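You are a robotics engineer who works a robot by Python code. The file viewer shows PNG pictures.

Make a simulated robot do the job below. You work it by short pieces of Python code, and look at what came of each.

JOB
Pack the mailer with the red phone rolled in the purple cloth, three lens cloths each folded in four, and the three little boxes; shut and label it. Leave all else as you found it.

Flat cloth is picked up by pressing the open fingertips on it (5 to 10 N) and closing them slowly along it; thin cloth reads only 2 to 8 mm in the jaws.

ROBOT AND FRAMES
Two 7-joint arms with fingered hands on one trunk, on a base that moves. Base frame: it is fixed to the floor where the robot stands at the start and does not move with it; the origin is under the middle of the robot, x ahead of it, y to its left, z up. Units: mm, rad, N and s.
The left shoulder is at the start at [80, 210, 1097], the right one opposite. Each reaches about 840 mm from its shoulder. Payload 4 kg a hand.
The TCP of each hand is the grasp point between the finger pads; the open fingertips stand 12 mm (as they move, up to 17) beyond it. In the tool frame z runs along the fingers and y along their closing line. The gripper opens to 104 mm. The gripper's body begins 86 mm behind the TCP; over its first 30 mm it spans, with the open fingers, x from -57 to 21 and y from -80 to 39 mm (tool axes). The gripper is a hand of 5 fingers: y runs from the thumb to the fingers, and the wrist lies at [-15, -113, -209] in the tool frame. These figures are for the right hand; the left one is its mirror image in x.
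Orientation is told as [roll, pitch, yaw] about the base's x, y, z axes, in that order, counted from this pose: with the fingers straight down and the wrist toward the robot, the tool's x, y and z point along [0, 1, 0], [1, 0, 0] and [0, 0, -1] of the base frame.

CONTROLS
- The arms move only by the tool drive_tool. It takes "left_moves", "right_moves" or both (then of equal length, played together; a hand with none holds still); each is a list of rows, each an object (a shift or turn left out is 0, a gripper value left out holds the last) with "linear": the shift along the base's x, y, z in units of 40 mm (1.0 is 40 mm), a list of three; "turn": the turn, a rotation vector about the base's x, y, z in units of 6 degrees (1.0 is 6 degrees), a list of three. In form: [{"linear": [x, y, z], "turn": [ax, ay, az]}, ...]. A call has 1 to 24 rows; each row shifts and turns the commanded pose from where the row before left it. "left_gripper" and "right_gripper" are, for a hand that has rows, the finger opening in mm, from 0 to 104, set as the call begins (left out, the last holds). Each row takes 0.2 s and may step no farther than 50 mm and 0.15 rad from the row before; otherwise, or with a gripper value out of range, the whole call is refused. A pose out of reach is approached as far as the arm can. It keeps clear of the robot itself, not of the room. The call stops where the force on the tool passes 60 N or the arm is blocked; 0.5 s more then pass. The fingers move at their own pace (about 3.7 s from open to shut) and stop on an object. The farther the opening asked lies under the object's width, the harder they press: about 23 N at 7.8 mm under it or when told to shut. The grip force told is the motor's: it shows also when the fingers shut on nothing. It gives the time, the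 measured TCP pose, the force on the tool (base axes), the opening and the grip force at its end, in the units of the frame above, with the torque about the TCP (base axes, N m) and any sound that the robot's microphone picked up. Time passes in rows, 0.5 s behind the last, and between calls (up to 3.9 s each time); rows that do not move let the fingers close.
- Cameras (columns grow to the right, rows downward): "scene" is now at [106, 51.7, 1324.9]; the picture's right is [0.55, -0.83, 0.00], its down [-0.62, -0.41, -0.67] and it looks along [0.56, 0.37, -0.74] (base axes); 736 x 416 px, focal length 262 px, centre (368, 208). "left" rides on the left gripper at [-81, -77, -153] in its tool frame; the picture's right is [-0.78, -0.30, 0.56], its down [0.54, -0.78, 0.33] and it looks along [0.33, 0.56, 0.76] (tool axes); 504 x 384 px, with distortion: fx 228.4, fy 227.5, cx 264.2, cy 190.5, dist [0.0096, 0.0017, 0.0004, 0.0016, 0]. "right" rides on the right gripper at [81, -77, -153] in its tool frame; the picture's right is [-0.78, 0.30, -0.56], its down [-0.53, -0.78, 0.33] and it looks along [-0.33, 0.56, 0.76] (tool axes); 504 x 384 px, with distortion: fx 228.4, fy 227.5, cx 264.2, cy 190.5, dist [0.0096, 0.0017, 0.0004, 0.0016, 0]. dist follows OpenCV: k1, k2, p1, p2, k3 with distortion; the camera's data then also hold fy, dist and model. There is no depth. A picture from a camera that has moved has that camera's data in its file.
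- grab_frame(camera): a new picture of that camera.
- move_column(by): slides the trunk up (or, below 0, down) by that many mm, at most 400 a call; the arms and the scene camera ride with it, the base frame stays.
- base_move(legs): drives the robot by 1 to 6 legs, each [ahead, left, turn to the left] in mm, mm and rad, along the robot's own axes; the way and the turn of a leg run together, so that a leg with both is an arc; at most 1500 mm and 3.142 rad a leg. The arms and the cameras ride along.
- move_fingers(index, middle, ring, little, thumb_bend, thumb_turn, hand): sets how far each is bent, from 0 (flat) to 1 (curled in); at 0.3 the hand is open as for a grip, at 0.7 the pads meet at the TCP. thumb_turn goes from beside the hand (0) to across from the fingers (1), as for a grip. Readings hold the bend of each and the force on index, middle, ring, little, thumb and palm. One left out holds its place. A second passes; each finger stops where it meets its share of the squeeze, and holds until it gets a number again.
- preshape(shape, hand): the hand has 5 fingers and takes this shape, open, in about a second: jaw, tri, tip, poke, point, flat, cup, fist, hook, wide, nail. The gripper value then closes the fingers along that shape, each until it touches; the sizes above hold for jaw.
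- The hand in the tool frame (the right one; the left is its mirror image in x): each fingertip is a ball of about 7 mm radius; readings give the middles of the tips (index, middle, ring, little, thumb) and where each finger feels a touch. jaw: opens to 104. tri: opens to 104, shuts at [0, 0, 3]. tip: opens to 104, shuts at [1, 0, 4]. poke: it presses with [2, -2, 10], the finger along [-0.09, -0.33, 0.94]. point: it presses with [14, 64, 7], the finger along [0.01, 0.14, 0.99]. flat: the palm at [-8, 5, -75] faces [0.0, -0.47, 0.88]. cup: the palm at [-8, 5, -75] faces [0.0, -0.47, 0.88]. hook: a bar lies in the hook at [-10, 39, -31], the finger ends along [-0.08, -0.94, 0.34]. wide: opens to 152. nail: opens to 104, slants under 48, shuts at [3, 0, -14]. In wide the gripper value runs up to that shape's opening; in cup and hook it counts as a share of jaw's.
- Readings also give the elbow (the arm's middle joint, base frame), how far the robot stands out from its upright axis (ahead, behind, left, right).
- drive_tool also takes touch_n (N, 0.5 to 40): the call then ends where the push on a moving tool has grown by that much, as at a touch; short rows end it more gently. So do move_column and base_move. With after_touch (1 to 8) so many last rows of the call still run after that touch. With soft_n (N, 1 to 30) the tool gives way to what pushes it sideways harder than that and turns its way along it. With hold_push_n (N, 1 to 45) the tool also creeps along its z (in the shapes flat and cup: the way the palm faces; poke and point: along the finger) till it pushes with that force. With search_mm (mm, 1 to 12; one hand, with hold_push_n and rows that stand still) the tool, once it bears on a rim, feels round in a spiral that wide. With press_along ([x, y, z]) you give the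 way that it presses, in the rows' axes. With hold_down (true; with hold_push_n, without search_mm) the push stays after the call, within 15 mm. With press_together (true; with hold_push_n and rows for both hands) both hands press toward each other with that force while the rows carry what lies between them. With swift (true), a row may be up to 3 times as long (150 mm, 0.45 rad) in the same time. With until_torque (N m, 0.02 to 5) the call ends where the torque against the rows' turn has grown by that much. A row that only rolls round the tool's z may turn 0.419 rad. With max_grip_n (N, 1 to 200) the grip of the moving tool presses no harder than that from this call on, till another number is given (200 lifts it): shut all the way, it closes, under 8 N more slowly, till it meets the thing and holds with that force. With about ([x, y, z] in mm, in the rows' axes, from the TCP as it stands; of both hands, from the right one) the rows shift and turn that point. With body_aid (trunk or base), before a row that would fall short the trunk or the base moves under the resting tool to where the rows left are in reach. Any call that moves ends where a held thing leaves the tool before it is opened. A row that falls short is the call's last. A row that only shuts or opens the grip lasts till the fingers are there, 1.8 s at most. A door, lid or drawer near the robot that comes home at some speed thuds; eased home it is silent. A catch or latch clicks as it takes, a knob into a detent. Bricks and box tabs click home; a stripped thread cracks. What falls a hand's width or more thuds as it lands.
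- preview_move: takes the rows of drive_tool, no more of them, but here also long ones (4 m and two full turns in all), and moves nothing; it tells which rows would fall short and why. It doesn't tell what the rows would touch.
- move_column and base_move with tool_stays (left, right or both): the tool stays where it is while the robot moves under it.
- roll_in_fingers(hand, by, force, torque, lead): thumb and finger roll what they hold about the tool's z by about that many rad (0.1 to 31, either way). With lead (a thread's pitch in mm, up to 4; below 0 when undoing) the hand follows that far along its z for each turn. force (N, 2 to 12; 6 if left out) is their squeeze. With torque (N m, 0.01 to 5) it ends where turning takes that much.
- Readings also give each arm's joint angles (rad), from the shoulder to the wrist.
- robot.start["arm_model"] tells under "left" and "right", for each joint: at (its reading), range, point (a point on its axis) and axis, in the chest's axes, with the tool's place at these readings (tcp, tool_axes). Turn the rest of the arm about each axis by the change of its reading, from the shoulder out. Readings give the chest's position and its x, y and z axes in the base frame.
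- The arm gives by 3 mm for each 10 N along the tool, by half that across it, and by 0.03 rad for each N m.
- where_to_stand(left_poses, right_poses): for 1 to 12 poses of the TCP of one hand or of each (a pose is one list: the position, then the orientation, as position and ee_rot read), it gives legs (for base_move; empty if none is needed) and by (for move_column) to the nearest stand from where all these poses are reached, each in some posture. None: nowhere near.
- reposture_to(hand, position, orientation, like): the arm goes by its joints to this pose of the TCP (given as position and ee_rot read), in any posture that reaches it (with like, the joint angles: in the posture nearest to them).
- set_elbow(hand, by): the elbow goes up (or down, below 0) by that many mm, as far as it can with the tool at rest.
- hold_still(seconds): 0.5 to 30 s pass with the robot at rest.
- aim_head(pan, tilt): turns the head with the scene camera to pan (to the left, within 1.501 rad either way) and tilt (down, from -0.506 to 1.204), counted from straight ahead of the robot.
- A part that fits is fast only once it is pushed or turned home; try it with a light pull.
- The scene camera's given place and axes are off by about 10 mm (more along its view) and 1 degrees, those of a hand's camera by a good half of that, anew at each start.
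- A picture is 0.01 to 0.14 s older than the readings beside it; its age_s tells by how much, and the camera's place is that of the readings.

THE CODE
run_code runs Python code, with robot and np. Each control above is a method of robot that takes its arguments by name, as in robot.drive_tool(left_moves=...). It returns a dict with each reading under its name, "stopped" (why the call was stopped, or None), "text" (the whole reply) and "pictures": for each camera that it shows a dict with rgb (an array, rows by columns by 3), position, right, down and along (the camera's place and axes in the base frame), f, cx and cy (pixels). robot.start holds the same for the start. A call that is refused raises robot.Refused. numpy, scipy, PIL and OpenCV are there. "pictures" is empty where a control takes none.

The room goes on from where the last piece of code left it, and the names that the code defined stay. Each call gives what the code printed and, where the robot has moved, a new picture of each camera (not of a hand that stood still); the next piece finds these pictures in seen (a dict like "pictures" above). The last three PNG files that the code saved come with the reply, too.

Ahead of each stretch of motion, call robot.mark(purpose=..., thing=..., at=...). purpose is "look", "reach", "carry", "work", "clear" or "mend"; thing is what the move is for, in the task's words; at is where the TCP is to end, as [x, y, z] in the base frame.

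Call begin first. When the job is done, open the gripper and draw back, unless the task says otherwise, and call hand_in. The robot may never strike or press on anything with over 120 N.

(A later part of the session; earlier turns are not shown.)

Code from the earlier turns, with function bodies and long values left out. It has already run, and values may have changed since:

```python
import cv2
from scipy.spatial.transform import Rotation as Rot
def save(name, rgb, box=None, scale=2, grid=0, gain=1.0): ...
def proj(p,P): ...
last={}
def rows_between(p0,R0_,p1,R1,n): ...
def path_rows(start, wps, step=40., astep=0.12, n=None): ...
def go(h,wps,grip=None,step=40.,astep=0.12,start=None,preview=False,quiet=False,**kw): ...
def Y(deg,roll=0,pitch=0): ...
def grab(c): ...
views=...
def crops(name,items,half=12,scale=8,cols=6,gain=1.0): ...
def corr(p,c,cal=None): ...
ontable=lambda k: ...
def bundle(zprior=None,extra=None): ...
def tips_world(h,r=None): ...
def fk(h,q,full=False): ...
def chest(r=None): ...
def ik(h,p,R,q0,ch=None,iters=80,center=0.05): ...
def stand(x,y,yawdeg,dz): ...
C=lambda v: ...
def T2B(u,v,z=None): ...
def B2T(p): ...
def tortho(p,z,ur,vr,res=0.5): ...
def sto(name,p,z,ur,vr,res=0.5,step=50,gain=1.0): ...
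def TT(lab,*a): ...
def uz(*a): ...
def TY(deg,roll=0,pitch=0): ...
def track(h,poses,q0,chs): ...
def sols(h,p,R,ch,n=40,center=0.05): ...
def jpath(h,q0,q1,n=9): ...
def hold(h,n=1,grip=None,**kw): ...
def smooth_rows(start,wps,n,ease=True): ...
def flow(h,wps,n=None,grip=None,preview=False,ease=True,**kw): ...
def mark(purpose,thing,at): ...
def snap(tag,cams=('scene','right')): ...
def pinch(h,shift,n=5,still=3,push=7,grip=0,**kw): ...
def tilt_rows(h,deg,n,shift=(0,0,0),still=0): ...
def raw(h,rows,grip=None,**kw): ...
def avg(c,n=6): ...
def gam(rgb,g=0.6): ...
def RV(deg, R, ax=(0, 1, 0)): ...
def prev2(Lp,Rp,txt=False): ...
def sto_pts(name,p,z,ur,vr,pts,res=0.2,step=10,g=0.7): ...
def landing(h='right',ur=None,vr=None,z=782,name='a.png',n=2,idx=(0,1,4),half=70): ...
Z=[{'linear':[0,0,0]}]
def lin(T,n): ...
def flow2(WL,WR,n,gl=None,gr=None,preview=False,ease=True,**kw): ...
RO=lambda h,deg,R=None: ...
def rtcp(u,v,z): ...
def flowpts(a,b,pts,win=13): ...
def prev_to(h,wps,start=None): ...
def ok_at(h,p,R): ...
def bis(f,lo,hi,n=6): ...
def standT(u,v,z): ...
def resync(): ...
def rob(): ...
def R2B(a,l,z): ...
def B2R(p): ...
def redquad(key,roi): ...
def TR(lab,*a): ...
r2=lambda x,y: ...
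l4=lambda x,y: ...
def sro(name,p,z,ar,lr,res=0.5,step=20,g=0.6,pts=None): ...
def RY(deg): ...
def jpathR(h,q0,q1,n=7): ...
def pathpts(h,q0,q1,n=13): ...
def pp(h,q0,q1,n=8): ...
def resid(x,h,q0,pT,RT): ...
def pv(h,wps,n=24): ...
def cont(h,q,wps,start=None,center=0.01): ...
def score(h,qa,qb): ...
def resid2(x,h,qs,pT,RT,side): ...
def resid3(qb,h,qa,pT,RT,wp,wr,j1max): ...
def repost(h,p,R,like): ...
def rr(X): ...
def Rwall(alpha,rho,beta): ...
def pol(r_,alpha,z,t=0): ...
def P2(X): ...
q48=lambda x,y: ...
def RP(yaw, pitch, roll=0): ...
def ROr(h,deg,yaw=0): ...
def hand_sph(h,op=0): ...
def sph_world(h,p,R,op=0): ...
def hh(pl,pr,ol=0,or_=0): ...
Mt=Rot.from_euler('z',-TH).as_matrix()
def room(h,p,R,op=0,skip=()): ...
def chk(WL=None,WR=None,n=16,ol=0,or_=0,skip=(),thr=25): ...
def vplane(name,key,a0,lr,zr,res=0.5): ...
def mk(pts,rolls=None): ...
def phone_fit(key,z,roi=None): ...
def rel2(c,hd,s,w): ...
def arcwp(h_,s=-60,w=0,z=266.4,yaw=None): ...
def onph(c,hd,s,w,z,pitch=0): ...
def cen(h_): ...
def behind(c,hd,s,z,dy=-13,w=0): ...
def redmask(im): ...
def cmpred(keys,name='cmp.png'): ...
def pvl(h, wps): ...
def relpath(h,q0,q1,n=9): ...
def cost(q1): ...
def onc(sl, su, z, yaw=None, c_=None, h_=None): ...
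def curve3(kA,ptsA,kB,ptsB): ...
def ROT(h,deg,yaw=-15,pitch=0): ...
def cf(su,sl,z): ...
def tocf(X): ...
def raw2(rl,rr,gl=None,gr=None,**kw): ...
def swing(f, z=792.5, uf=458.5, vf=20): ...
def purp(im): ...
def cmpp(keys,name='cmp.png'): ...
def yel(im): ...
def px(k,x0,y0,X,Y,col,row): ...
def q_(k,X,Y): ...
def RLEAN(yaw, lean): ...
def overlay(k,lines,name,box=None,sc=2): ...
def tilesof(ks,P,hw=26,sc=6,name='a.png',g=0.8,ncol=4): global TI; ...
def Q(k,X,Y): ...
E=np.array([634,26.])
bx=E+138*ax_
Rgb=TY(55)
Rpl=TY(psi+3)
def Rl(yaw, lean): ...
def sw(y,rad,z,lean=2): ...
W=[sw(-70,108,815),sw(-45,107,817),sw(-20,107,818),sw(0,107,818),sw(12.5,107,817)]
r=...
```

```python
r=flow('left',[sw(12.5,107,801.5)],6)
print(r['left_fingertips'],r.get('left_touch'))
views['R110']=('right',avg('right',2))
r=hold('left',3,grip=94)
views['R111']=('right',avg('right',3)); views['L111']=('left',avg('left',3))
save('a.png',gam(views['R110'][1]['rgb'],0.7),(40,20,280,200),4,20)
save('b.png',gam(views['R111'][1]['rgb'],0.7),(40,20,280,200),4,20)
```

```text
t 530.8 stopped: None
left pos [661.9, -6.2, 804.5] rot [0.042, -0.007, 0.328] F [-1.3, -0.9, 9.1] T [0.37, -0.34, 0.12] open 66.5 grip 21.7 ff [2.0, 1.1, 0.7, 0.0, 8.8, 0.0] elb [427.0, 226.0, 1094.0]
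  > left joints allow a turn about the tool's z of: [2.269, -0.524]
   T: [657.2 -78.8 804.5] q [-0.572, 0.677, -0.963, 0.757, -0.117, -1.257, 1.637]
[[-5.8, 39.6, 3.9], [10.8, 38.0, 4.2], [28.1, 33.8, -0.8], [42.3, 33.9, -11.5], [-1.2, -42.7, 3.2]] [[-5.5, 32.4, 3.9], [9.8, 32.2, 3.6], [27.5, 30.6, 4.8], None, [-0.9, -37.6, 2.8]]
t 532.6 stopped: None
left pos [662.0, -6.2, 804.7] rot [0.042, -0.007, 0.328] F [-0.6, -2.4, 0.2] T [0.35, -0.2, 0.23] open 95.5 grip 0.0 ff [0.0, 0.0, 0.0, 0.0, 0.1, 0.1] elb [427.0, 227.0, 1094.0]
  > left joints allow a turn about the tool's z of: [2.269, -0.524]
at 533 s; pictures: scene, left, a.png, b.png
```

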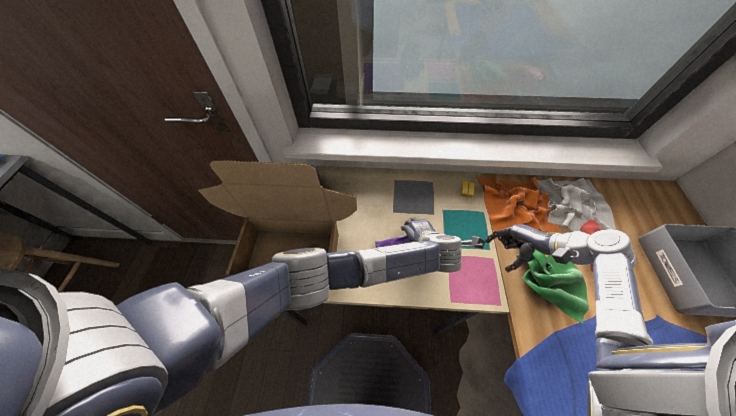

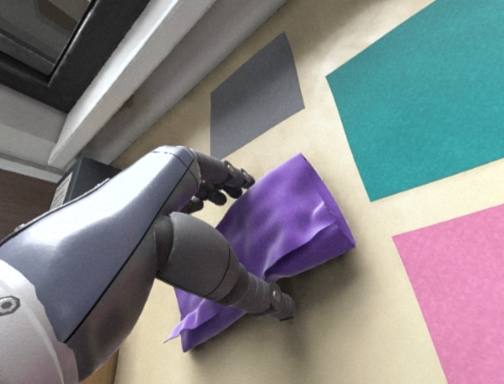

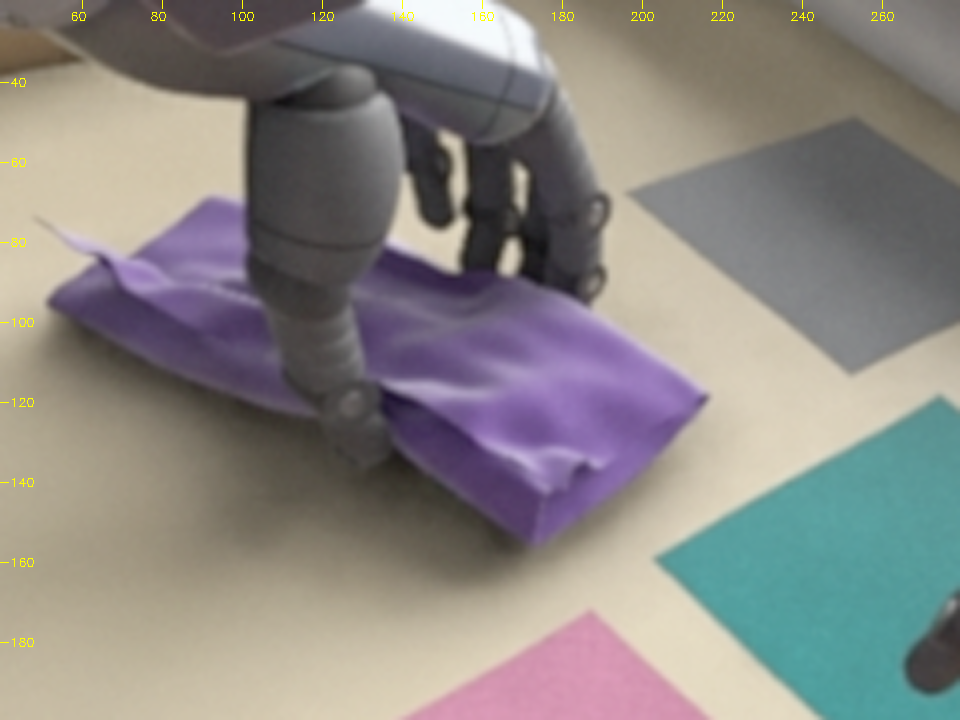

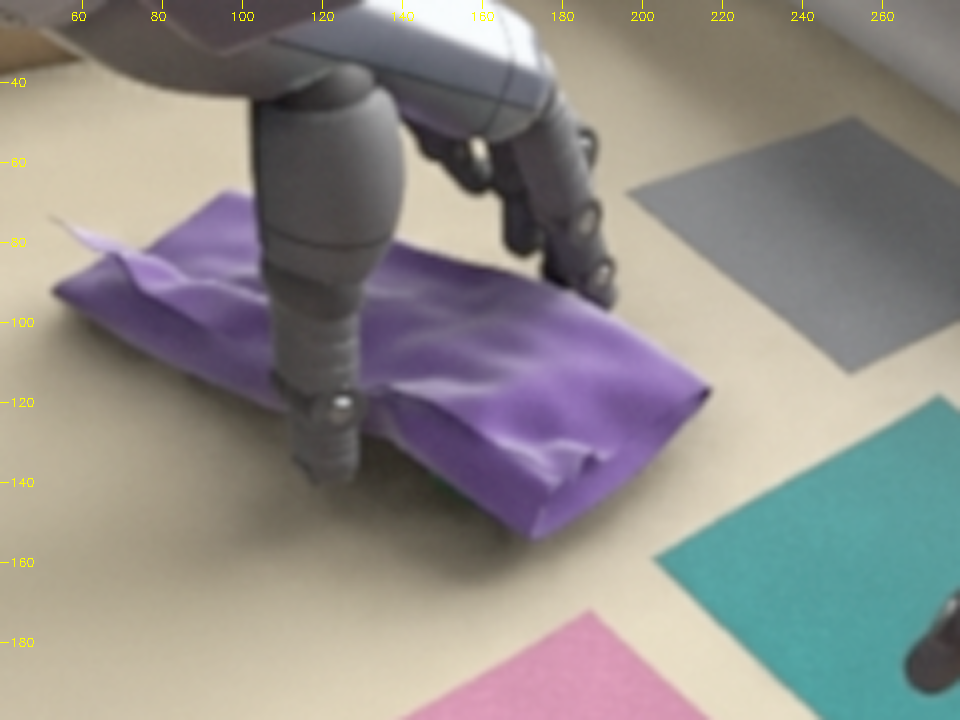

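```python
save('a.png',gam(views['L111'][1]['rgb'],0.7),(140,130,380,370),4,20)
def rf(X,y=12.5):
    t=B2T(X); d=t[:2]-E; a=np.radians(y); return np.array([d@[np.sin(a),-np.cos(a)],d@[np.cos(a),np.sin(a)],t[2]]).round(1)
for lab,a,b in (('R near',(354,247),(172.5,154.5)),('R far',(304,152.5),(217,117)),('L near',(184,352),(52,92.5)),('L tip',(164,340),(52,73.5))):
    X=TT(lab,('L111',*a),('R111',*b)); print('   along,across,z',rf(X))
print(rf(last['left_position']),[rf(x) for x in tips_world('left')])
```

```text
R near [ 631.7 -145.3  794.3] [0.8, 0.8]
   along,across,z [166.8 -39.3 794.3]
R far [ 713.5 -130.9  800.3] [0.1, 0.1]
   along,across,z [170.4  43.7 800.3]
L near [579.3  30.  791.4] [1.3, 1.3]
   along,across,z [-15.8 -52.6 791.4]
L tip [591.4  32.3 811.5] [0.9, 0.9]
   along,across,z [-15.4 -40.2 811.5]
[107.4   0.1 804.7] [array([113.3,  54. , 801. ]), array([ 96.4,  54.4, 801.6]), array([ 80.2,  53.9, 806.6]), array([ 65.9,  52. , 823.6]), array([107.1, -54.8, 801.4])]
at 533 s; pictures: a.png
```

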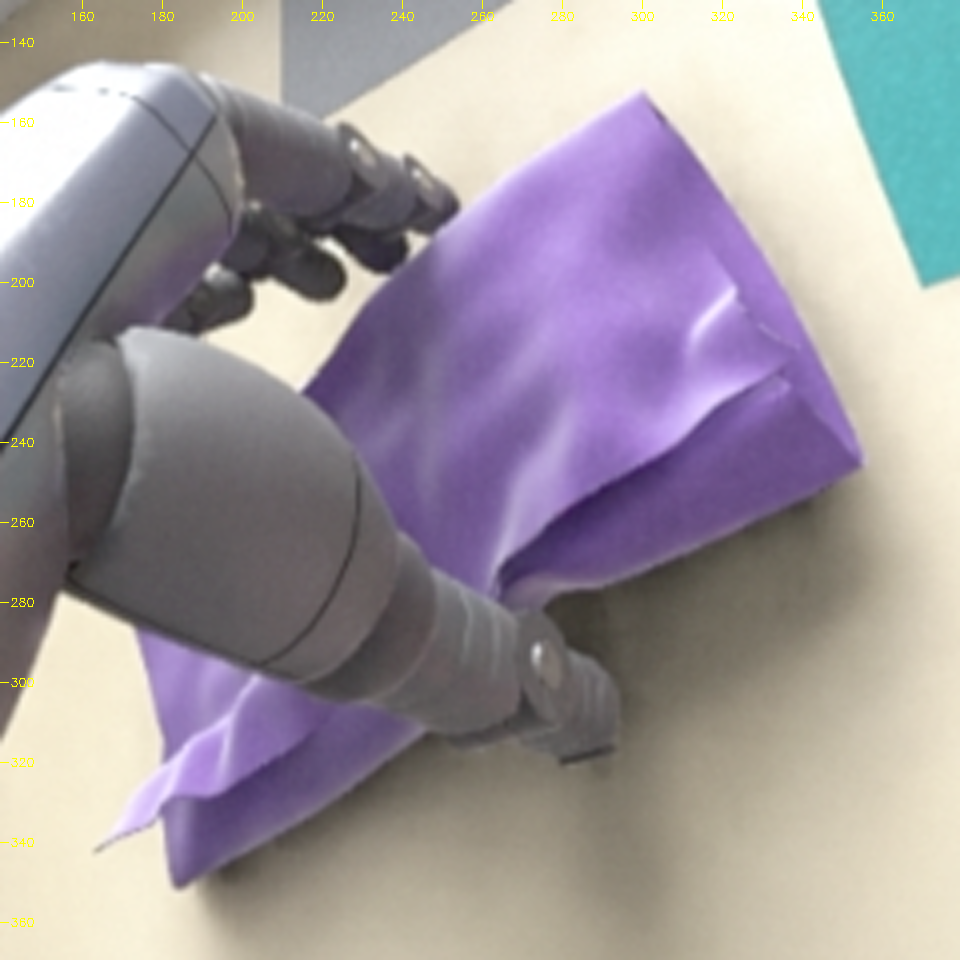

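```python
resync()
def rp(al,ac,z,y=12.5):
    a=np.radians(y); p=E+al*np.array([np.sin(a),-np.cos(a)])+ac*np.array([np.cos(a),np.sin(a)]); return T2B(p[0],p[1],z)
Rm_=Rl(16,-9.5)
W=[(rp(90,-2,803),Rl(14.5,-4)),(rp(70,-4,796),Rm_)]
mark('reach','red phone rolled in the purple cloth',W[-1][0])
if flow('left',W,8,preview=True):
    r=flow('left',W,8,grip=101)
print([rf(x) for x in tips_world('left')])
views['R112']=('right',avg('right',2))
r=raw('left',Z*9,grip=54,max_grip_n=22)
print([rf(x) for x in tips_world('left')])
views['R113']=('right',avg('right',3)); views['L113']=('left',avg('left',3))
save('a.png',gam(views['R112'][1]['rgb'],0.7),(20,20,260,200),4,20)
save('b.png',gam(views['R113'][1]['rgb'],0.7),(20,20,260,200),4,20)
```

```text
8 rows, max step 7 mm 0.032 rad: every row is in reach
t 534.7 stopped: None
left pos [645.5, 27.4, 793.8] rot [-0.176, 0.005, 0.384] F [0.2, -2.0, 4.1] T [0.16, -0.22, -0.06] open 96.5 grip 0.0 ff [0.1, 2.6, 0.0, 0.0, 0.0, 0.0] elb [373.0, 290.0, 1057.0]
  > left joints allow a turn about the tool's z of: [1.396, -1.222]
   T: [644.6 -43.6 793.8] q [-0.274, 0.421, -1.002, 1.059, -0.316, -1.127, 1.712]
[array([ 73.4,  52.8, 791.4]), array([ 57.3,  52.5, 788.1]), array([ 40.8,  51.8, 788.4]), array([ 21.4,  48.4, 805.4]), array([ 74. , -62.9, 791.8])]
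t 537.4 stopped: None
left pos [645.0, 27.6, 794.0] rot [-0.173, 0.005, 0.386] F [-0.6, -1.0, 4.2] T [0.05, -0.13, -0.06] open 61.9 grip 21.8 ff [4.6, 4.7, 0.1, 0.0, 12.5, 0.0] elb [373.0, 289.0, 1057.0]
  > left joints allow a turn about the tool's z of: [1.396, -1.222]
   tips [[-5.7, 42.5, 4.0], [11.5, 43.2, 2.4], [28.2, 42.3, -0.6], [42.0, 40.4, -13.0], [-2.0, -38.3, 2.7]] touch [[-5.1, 37.3, 1.4], [14.8, 42.4, 11.0], None, None, [-0.8, -32.9, 3.2]] 
   T: [644.1 -43.3 794. ]
[array([ 73.7,  37.7, 790.8]), array([ 56.5,  37.4, 789.4]), array([ 39.6,  35.5, 789.5]), array([ 24. ,  32.7, 799.4]), array([ 74.5, -43.2, 791.9])]
at 537 s; pictures: scene, left, a.png, b.png
```

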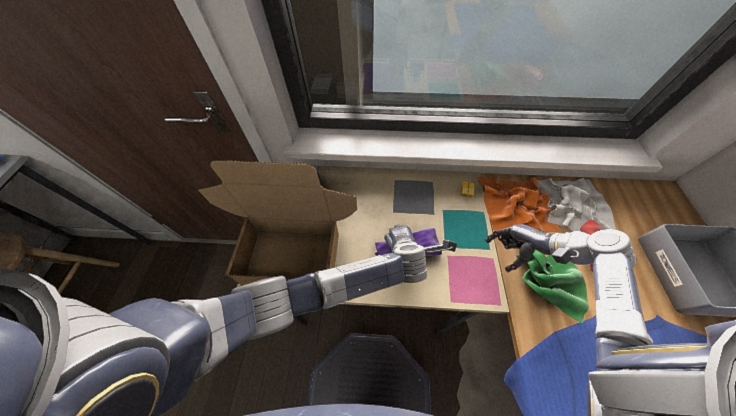

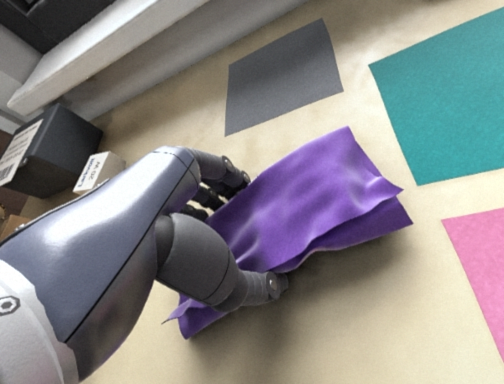

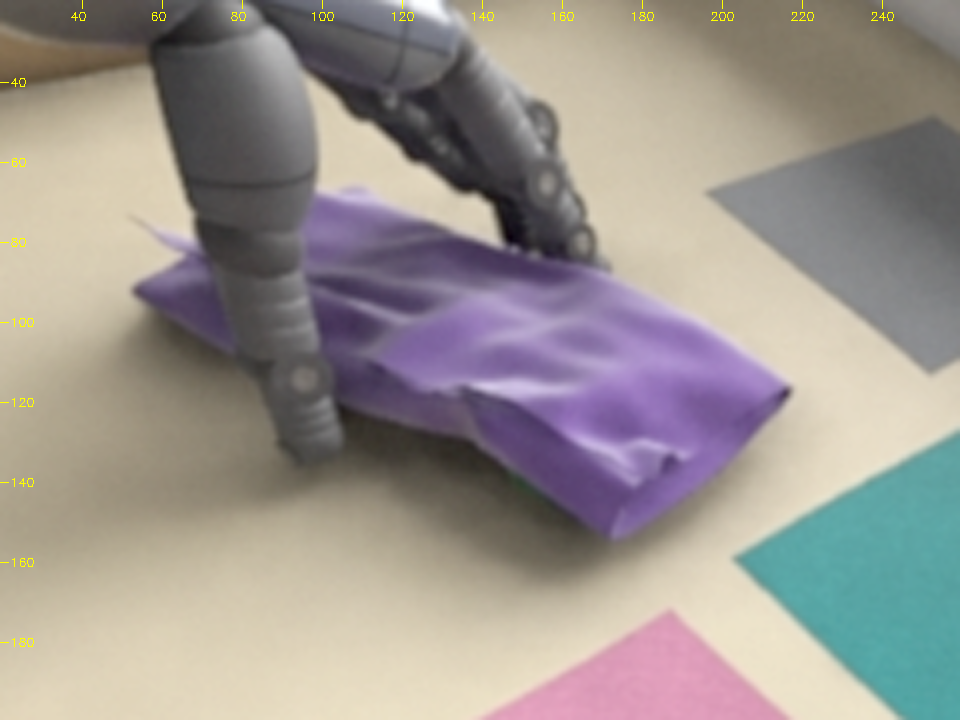

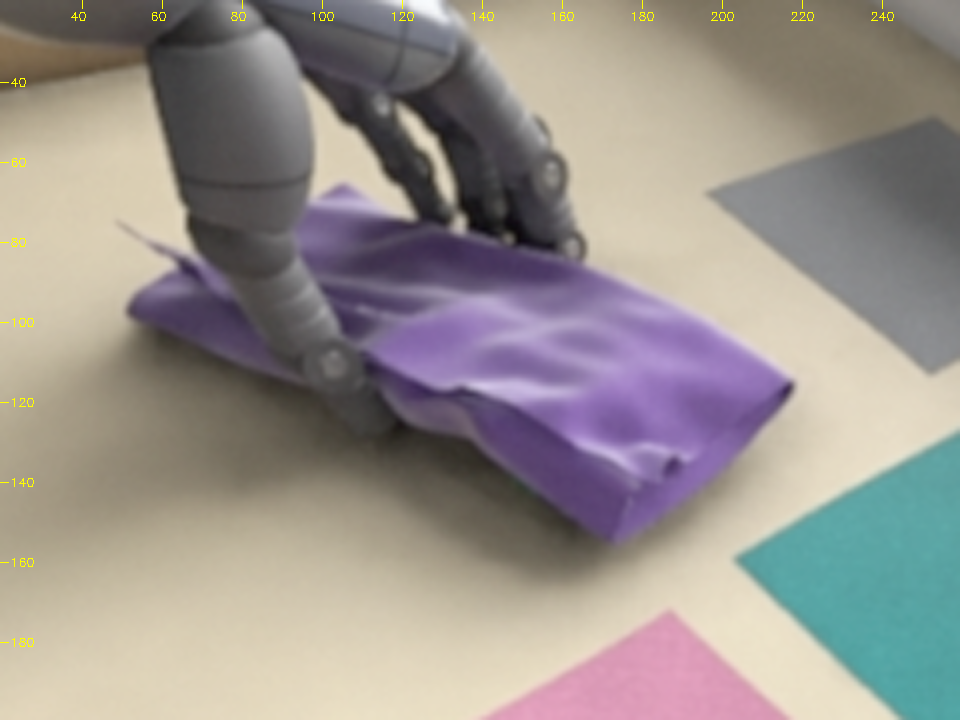

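```python
resync()
W=[(rp(70,-4,808),Rm_),(rp(66,-4,828),Rl(14,-3))]
mark('carry','red phone rolled in the purple cloth',T2B(608,305,798))
if flow('left',W,9,preview=True):
    r=flow('left',W,9)
print(r['left_fingertips'],r.get('left_touch'))
views['R114']=('right',avg('right',3)); views['L114']=('left',avg('left',3))
save('a.png',gam(views['R114'][1]['rgb'],0.7),(20,0,260,200),4,20)
cmpp(['L113','L114'])
```

```text
9 rows, max step 7 mm 0.021 rad: every row is in reach
t 539.5 stopped: None
left pos [645.2, 31.5, 826.6] rot [-0.052, 0.007, 0.354] F [-1.1, 0.1, -1.5] T [0.02, -0.24, -0.04] open 61.8 grip 21.7 ff [4.6, 0.7, 0.2, 0.1, 12.0, 0.0] elb [389.0, 283.0, 1064.0]
  > left joints allow a turn about the tool's z of: [2.793, -1.222]
   T: [644.8 -39.5 826.6] q [-0.305, 0.48, -0.986, 1.126, -0.248, -1.309, 1.567]
[[-6.8, 42.4, 3.7], [10.5, 42.5, 4.3], [28.2, 42.3, -0.6], [42.3, 40.2, -13.7], [-2.0, -38.3, 2.7]] [[-6.2, 38.6, 1.5], [10.9, 36.8, 1.2], None, None, [-0.8, -33.1, 3.4]]
at 540 s; pictures: scene, left, a.png, cmp.png
```

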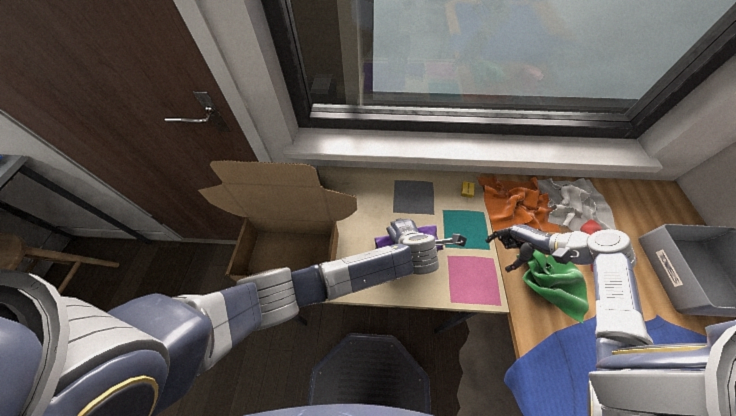

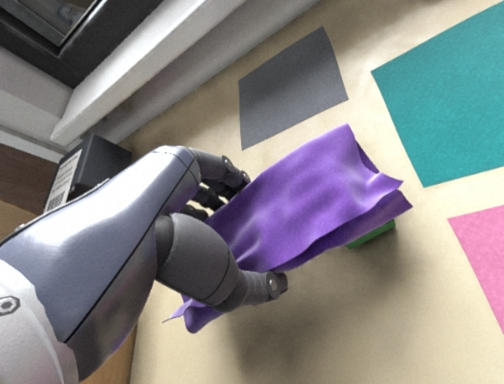

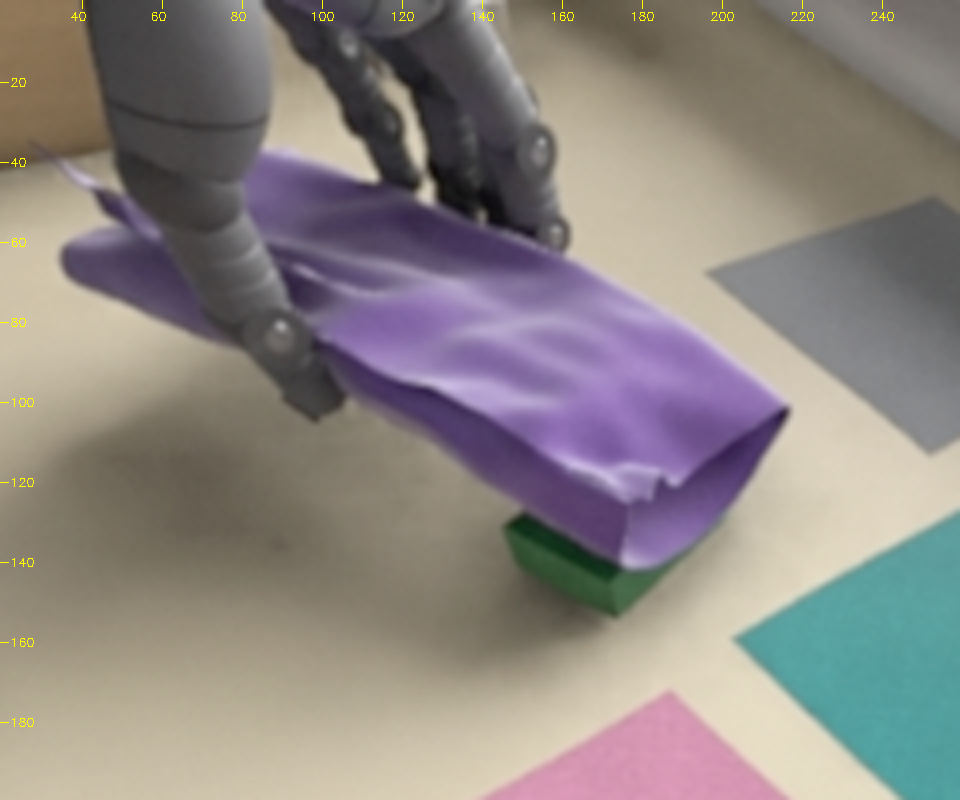

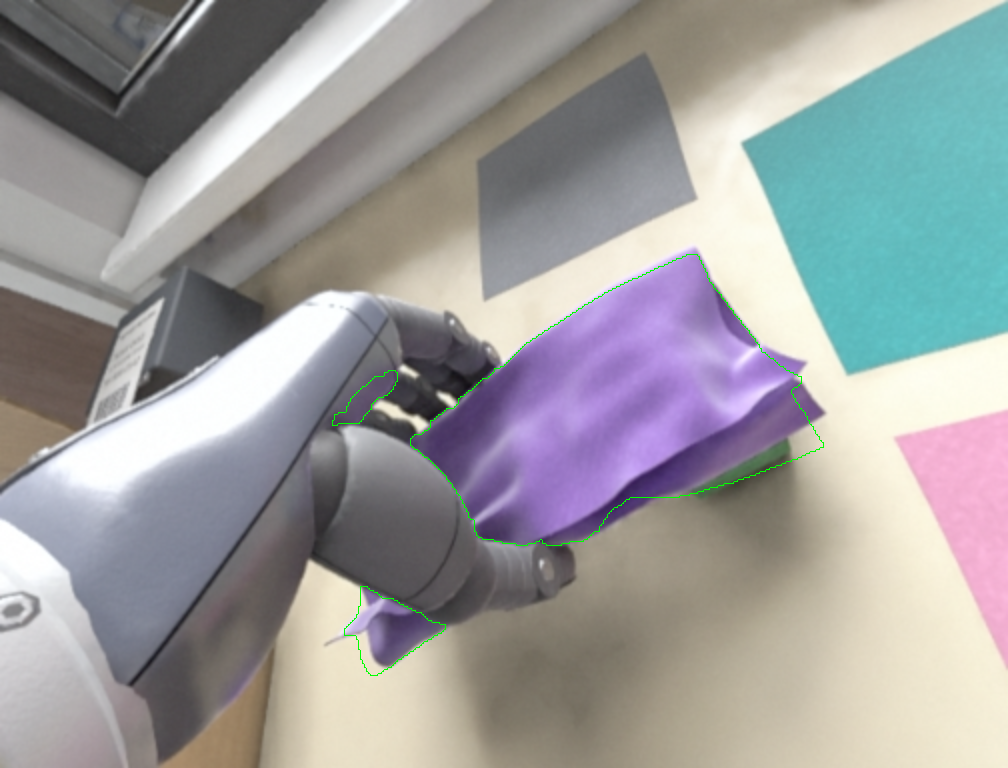

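```python
Rm0=Rl(0,-1.5)
W=[(T2B(615,-10,880),Rl(10,-2)),(T2B(598,70,915),Rl(5,-1.5)),(T2B(600,220,920),Rm0),(T2B(604,312,912),Rm0)]
chk(W,None,22,62,76,skip=('table',))
print(pvl('left',W+[(T2B(612,312,798),Rm0)]))
if flow('left',W,22,preview=True):
    r=flow('left',W,22)
print(r['left_fingertips'],r.get('left_touch'))
views['L115']=('left',avg('left',3)); views['S115']=('scene',avg('scene',3))
def rect(u0,u1,v0,v1,z,col): return [((u0,v0,z),(u1,v0,z),col),((u1,v0,z),(u1,v1,z),col),((u1,v1,z),(u0,v1,z),col),((u0,v1,z),(u0,v0,z),col)]
ML=rect(511,683,174,442,872,(255,0,0))+rect(514,680,185,432,783,(0,255,0))
overlay('L115',ML,'a.png'); overlay('S115',ML,'b.png',(180,130,400,330),4);
```

```text
hand-hand min (138, 25, 25) row 0 | tcp dist [254, 262, 283, 316, 356, 393, 431, 470, 509, 546, 584, 606]
   left {'lid': ((14, 6), 21), 'dustR': ((19, 6), 14)}
   right {}
every row is in reach
22 rows, max step 21 mm 0.021 rad: every row is in reach
t 544.4 stopped: None
left pos [566.1, 377.2, 910.4] rot [-0.021, 0.007, 0.115] F [0.6, -1.2, -0.5] T [0.12, 0.06, 0.0] open 61.6 grip 21.6 ff [4.5, 0.6, 0.3, 0.0, 11.8, 0.1] elb [196.0, 244.0, 1045.0]
  > left joints allow a turn about the tool's z of: [3.665, -1.745]
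   T: [604.1 312.8 910.4] q [0.576, -0.201, -0.201, 1.953, 0.225, -1.171, -0.408]
[[-6.8, 42.4, 3.7], [10.5, 42.5, 4.3], [28.2, 42.3, -0.6], [42.3, 40.2, -13.7], [-2.0, -38.3, 2.7]] [[-5.4, 37.5, 0.9], [11.0, 36.4, 1.0], None, None, [-1.4, -32.7, 3.2]]
at 544 s; pictures: scene, left, a.png, b.png
```

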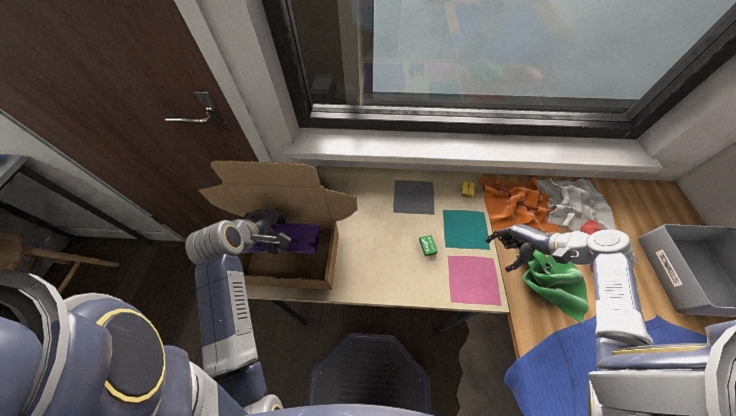

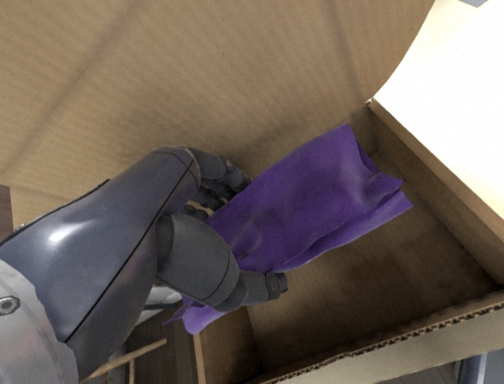

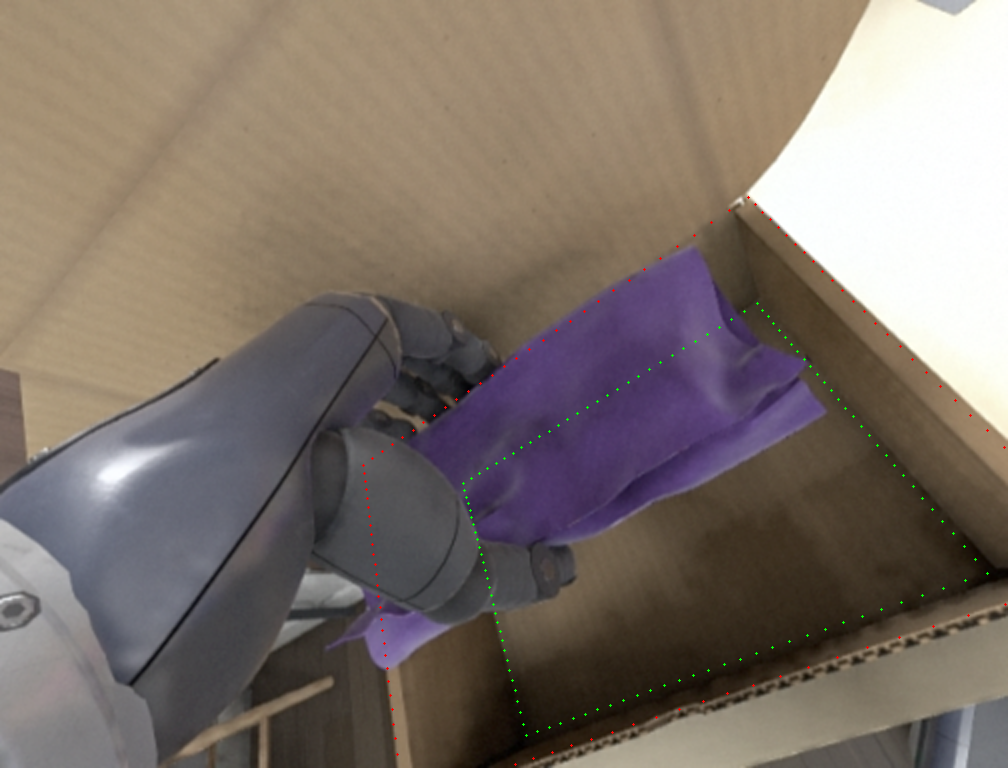

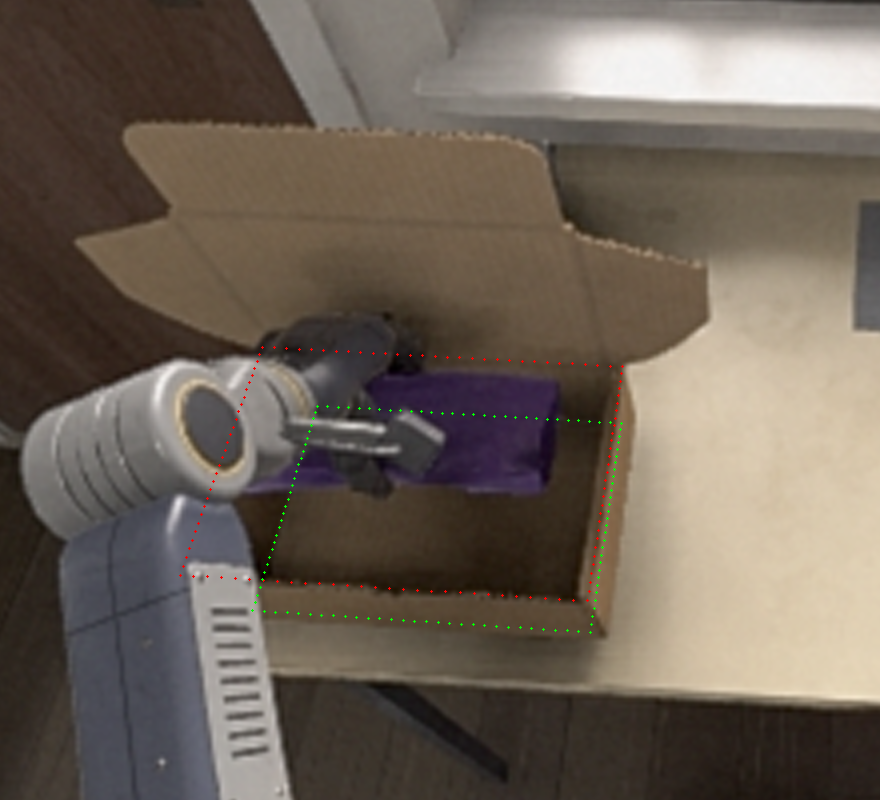

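```python
resync()
W=[(T2B(611,313,860),Rm0),(T2B(613,313,806),Rm0)]
mark('carry','red phone rolled in the purple cloth',T2B(613,313,796))
if flow('left',W,10,preview=True):
    r=flow('left',W,10)
if not r['stopped'] and np.linalg.norm(r['left_contact_force'])<5:
    r=raw('left',lin((0,0,-12),4),touch_n=5)
views['L116']=('left',avg('left',3))
```

```text
10 rows, max step 12 mm 0.002 rad: every row is in reach
t 546.8 stopped: None
left pos [575.2, 378.4, 805.5] rot [-0.03, 0.0, 0.108] F [0.3, 0.4, -1.8] T [-0.05, -0.11, 0.05] open 60.1 grip 19.3 ff [4.6, 0.7, 0.2, 0.1, 11.9, 0.0] elb [196.0, 245.0, 1045.0]
  > left joints allow a turn about the tool's z of: [3.142, -2.967]
   T: [613.2 313.  805.5] q [0.559, -0.197, -0.175, 1.597, 0.311, -0.829, -0.538]
t 547.9 stopped: None
left pos [575.4, 378.4, 795.1] rot [-0.03, -0.002, 0.108] F [-1.2, 1.5, 0.9] T [-0.12, -0.17, -0.04] open 60.4 grip 19.1 ff [3.6, 2.5, 0.3, 0.1, 11.2, 0.0] elb [197.0, 246.0, 1045.0]
  > left joints allow a turn about the tool's z of: [2.967, -2.967]
   tips [[-6.3, 42.5, 4.3], [10.5, 42.5, 4.3], [28.2, 42.3, -0.6], [43.4, 39.4, -12.3], [-2.0, -38.3, 2.7]] touch [[-6.2, 38.4, 0.9], [13.5, 41.0, 9.2], None, None, [-2.2, -33.1, 2.7]] 
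   T: [613.4 313.  795.1]
at 548 s; pictures: scene, left
```

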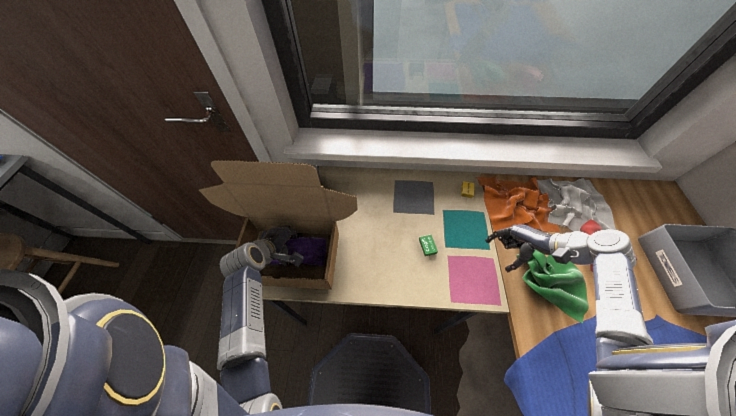

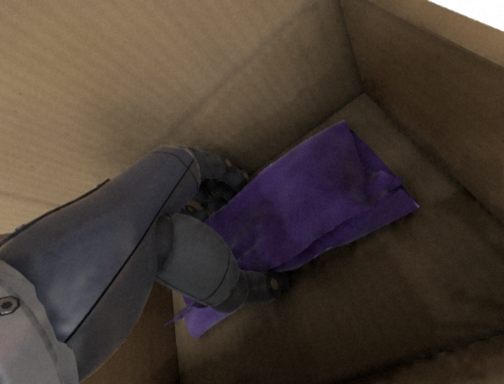

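```python
mark('clear','red phone rolled in the purple cloth',T2B(606,313,905))
r=raw('left',lin((0,0,1),1)+Z*3,grip=81)
views['L117']=('left',avg('left',2))
r=flow('left',[(T2B(613,313,825),Rm0),(T2B(606,313,905),Rm0)],9)
views['L118']=('left',avg('left',4)); views['S118']=('scene',avg('scene',3))
save('a.png',gam(views['L117'][1]['rgb'],0.5),(120,60,504,384),2.5,20)
save('b.png',gam(views['L118'][1]['rgb'],0.5),(120,60,504,384),2.5,20)
```

```text
t 549.2 stopped: None
left pos [575.2, 378.2, 795.0] rot [-0.028, -0.002, 0.108] F [-0.9, 1.6, 2.3] T [-0.1, -0.2, -0.07] open 80.8 grip 0.1 ff [0.0, 1.7, 0.0, 0.0, 0.0, 0.0] elb [197.0, 246.0, 1045.0]
  > left joints allow a turn about the tool's z of: [2.967, -2.967]
   tips [[-6.2, 48.8, 4.9], [11.6, 48.7, 4.1], [28.1, 47.9, 0.3], [42.5, 48.9, -13.9], [-0.1, -49.0, 2.8]] touch [None, [14.9, 50.0, 12.2], None, None, None] 
   T: [613.2 312.8 795. ]
t 551.4 stopped: None
left pos [568.2, 377.7, 905.2] rot [-0.03, 0.0, 0.108] F [-0.6, 0.1, 0.3] T [-0.07, -0.19, -0.1] open 80.2 grip 0.0 ff [0.1, 0.0, 0.1, 0.1, 0.1, 0.0] elb [195.0, 246.0, 1045.0]
  > left joints allow a turn about the tool's z of: [3.665, -1.745]
   T: [606.2 313.1 905.2] q [0.545, -0.197, -0.164, 1.93, 0.248, -1.148, -0.421]
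at 551 s; pictures: scene, left, a.png, b.png
```

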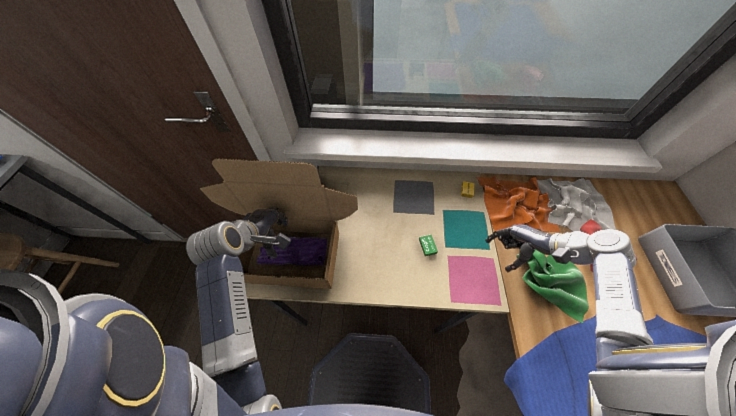

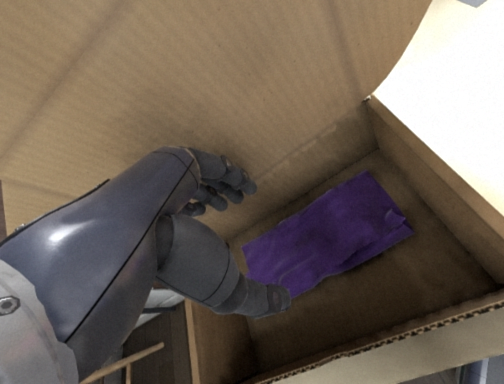

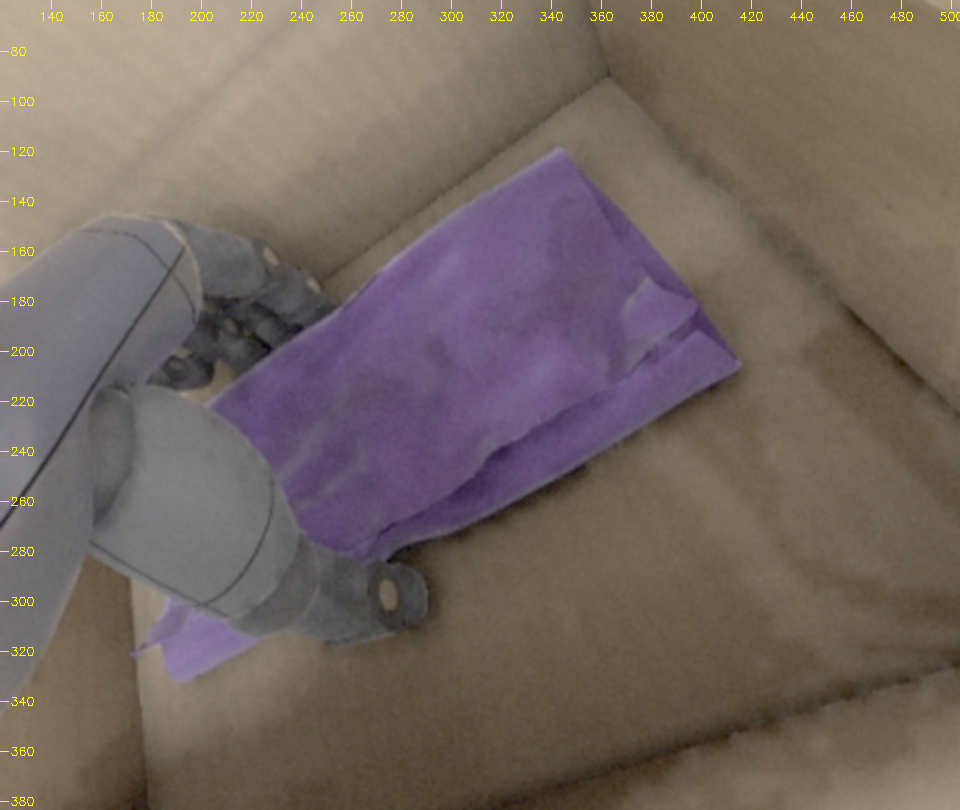

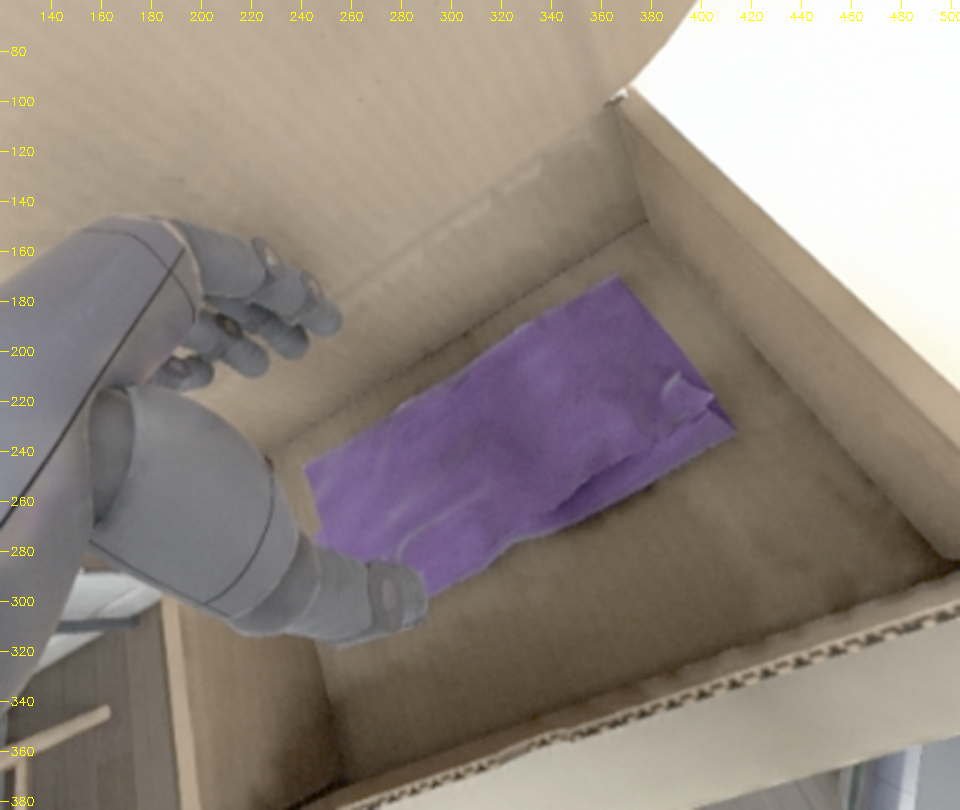

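```python
from scipy.optimize import least_squares
def quad_from(k,mask_fn,z=780.5,ur=None,vr=None,res=0.5):
    p=C(k); U=np.arange(ur[1],ur[0],-res); V=np.arange(vr[1],vr[0],-res); VV,UU=np.meshgrid(V,U)
    Pw=np.c_[UU.ravel(),VV.ravel(),np.full(UU.size,z)]@Mt
    uv=proj(p,Pw).astype(np.float32).reshape(*UU.shape,2)
    im=cv2.remap(p['rgb'],uv[...,0],uv[...,1],cv2.INTER_LINEAR)
    m=cv2.morphologyEx(mask_fn(im.astype(float)).astype(np.uint8),cv2.MORPH_OPEN,np.ones((5,5)))
    cs,_=cv2.findContours(m,cv2.RETR_EXTERNAL,cv2.CHAIN_APPROX_NONE)
    if not cs: return None
    c_=max(cs,key=cv2.contourArea); (cx,cy),(w,h),a=cv2.minAreaRect(c_); bp=cv2.boxPoints(((cx,cy),(w,h),a))
    pts=np.c_[ur[1]-bp[:,1]*res,vr[1]-bp[:,0]*res]
    return pts.round(1),(round(w*res,1),round(h*res,1)),round(cv2.contourArea(c_)/(w*h),2),pts.mean(0).round(1)
pinkm=lambda im:(im[...,0]>1.15*im[...,1])&(im[...,2]>1.02*im[...,1])&(im[...,0]>im[...,2])
tealm=lambda im:(im[...,1]>1.25*im[...,0])&(im[...,2]>1.2*im[...,0])
greym=lambda im:(im[...,2]>0.93*im[...,0])&(im[...,2]<1.25*im[...,0])&(im[...,1]<1.15*im[...,0])&(im[...,1]>0.9*im[...,0])
print(np.allclose(T2B(1,2,3),np.array([1,2,3.])@Mt))
for k in ('S83','S100','R108','L97','L85','R111'):
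    print(k,'pink',quad_from(k,pinkm,780.5,(485,650),(-318,-150)))
for k in ('S83','S100','L97','R96','L85','R86'):
    print(k,'teal',quad_from(k,tealm,780.5,(645,820),(-318,-150)))
for k in ('S83','S100','L114','R92','L91','R108'):
    print(k,'grey',quad_from(k,greym,780.5,(760,935),(-160,20)))
```

```text
True
S83 pink (array([[ 637.5, -164.5],
       [ 637.5, -308.5],
       [ 498. , -308.5],
       [ 498. , -164.5]], dtype=float32), (139.5, 144.0), 0.92, array([ 567.8, -236.5], dtype=float32))
S100 pink (array([[ 637.5, -164.5],
       [ 637.5, -308.5],
       [ 498. , -308.5],
       [ 498. , -164.5]], dtype=float32), (139.5, 144.0), 0.86, array([ 567.8, -236.5], dtype=float32))
R108 pink (array([[ 496.9, -164.2],
       [ 638.4, -166.5],
       [ 636.1, -313.8],
       [ 494.6, -311.6]], dtype=float32), (147.3, 141.5), 0.92, array([ 566.5, -239. ], dtype=float32))
L97 pink (array([[ 639. , -164.5],
       [ 639. , -313. ],
       [ 496. , -313. ],
       [ 496. , -164.5]], dtype=float32), (143.0, 148.5), 0.78, array([ 567.5, -238.8], dtype=float32))
L85 pink (array([[ 531. , -165.4],
       [ 640.7, -167.2],
       [ 639. , -274.9],
       [ 529.3, -273.2]], dtype=float32), (107.8, 109.7), 0.61, array([ 585. , -220.2], dtype=float32))
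R111 pink (array([[ 496.9, -164.2],
       [ 638.5, -166.5],
       [ 636.1, -313.8],
       [ 494.6, -311.5]], dtype=float32), (147.3, 141.6), 0.92, array([ 566.5, -239. ], dtype=float32))
S83 teal (array([[ 802., -165.],
       [ 802., -303.],
       [ 664., -303.],
       [ 664., -165.]], dtype=float32), (138.0, 138.0), 0.96, array([ 733., -234.], dtype=float32))
S100 teal (array([[ 802., -165.],
       [ 802., -303.],
       [ 664., -303.],
       [ 664., -165.]], dtype=float32), (138.0, 138.0), 0.96, array([ 733., -234.], dtype=float32))
L97 teal (array([[ 663. , -163. ],
       [ 803. , -163. ],
       [ 803. , -305.5],
       [ 663. , -305.5]], dtype=float32), (142.5, 140.0), 0.97, array([ 733. , -234.2], dtype=float32))
R96 teal (array([[ 800.5, -164. ],
       [ 800.5, -304.5],
       [ 662.5, -304.5],
       [ 662.5, -164. ]], dtype=float32), (138.0, 140.5), 0.86, array([ 731.5, -234.2], dtype=float32))
L85 teal (array([[ 801.9, -161. ],
       [ 804.3, -267.5],
       [ 664.2, -270.6],
       [ 661.9, -164.1]], dtype=float32), (140.1, 106.6), 0.92, array([ 733.1, -215.8], dtype=float32))
R86 teal (array([[ 663.6, -162.9],
       [ 802.6, -167.6],
       [ 798. , -306. ],
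       [ 659. , -301.4]], dtype=float32), (138.5, 139.1), 0.89, array([ 730.8, -234.5], dtype=float32))
S83 grey (array([[ 912. ,   -4. ],
       [ 912. , -135. ],
       [ 785.5, -135. ],
       [ 785.5,   -4. ]], dtype=float32), (126.5, 131.0), 0.94, array([848.8, -69.5], dtype=float32))
S100 grey (array([[ 785.8,   -3.8],
       [ 913.7,   -6.7],
       [ 910.8, -136.8],
       [ 782.8, -133.9]], dtype=float32), (130.2, 128.0), 0.94, array([848.3, -70.3], dtype=float32))
L114 grey (array([[ 779. ,    2.5],
       [ 919. ,    2.5],
       [ 919. , -140.5],
       [ 779. , -140.5]], dtype=float32), (143.0, 140.0), 0.96, array([849., -69.], dtype=float32))
R92 grey (array([[ 779.5,   -1. ],
       [ 916.5,   -1. ],
       [ 916.5, -141. ],
       [ 779.5, -141. ]], dtype=float32), (140.0, 137.0), 0.96, array([848., -71.], dtype=float32))
L91 grey (array([[ 780.5,    2. ],
       [ 921.1,   -0.3],
       [ 918.8, -142.8],
       [ 778.2, -140.6]], dtype=float32), (142.6, 140.6), 0.96, array([849.7, -70.4], dtype=float32))
R108 grey (array([[ 780.6,   -1.4],
       [ 916.9,   -2.1],
       [ 916.2, -140.3],
       [ 779.9, -139.6]], dtype=float32), (138.2, 136.3), 0.95, array([848.4, -70.9], dtype=float32))
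at 551 s; pictures: none, as the robot has not moved
```

```python
resync()
sto('top.png',C('S83'),800,(440,960),(-620,-120),0.7,40)
RLc=ROT('left',27,0); RRc=ROT('right',24,0)
pLc=T2B(567.5,-177,820); pRc=T2B(567.5,-293,820)
WL=[(T2B(585,200,925),ROT('left',3,0)),(T2B(570,20,900),ROT('left',15,0)),(pLc,RLc)]
WR=[(T2B(590,-300,845),ROT('right',25,10)),(pRc,RRc)]
chk(WL,WR,20,60,60,skip=('table',)); flow2(WL,WR,20,preview=True)
for h,W,p,R in (('left',WL,pLc,RLc),('right',WR,pRc,RRc)):
    print(h,pvl(h,W+[(p+[0,0,-28],R),(p+T2B(-50,0,60),R),(p+T2B(60,0,-24),R)]))
```

```text
hand-hand min (44, 25, 25) row 20 | tcp dist [606, 571, 523, 472, 418, 364, 310, 256, 202, 148, 116]
   left {'lid': ((13, 13), 0)}
   right {'wood': ((11, 2), 20)}
max step 28 mm 0.031 rad: every row is in reach
left every row is in reach
right every row is in reach
at 551 s; pictures: scene, top.png
```

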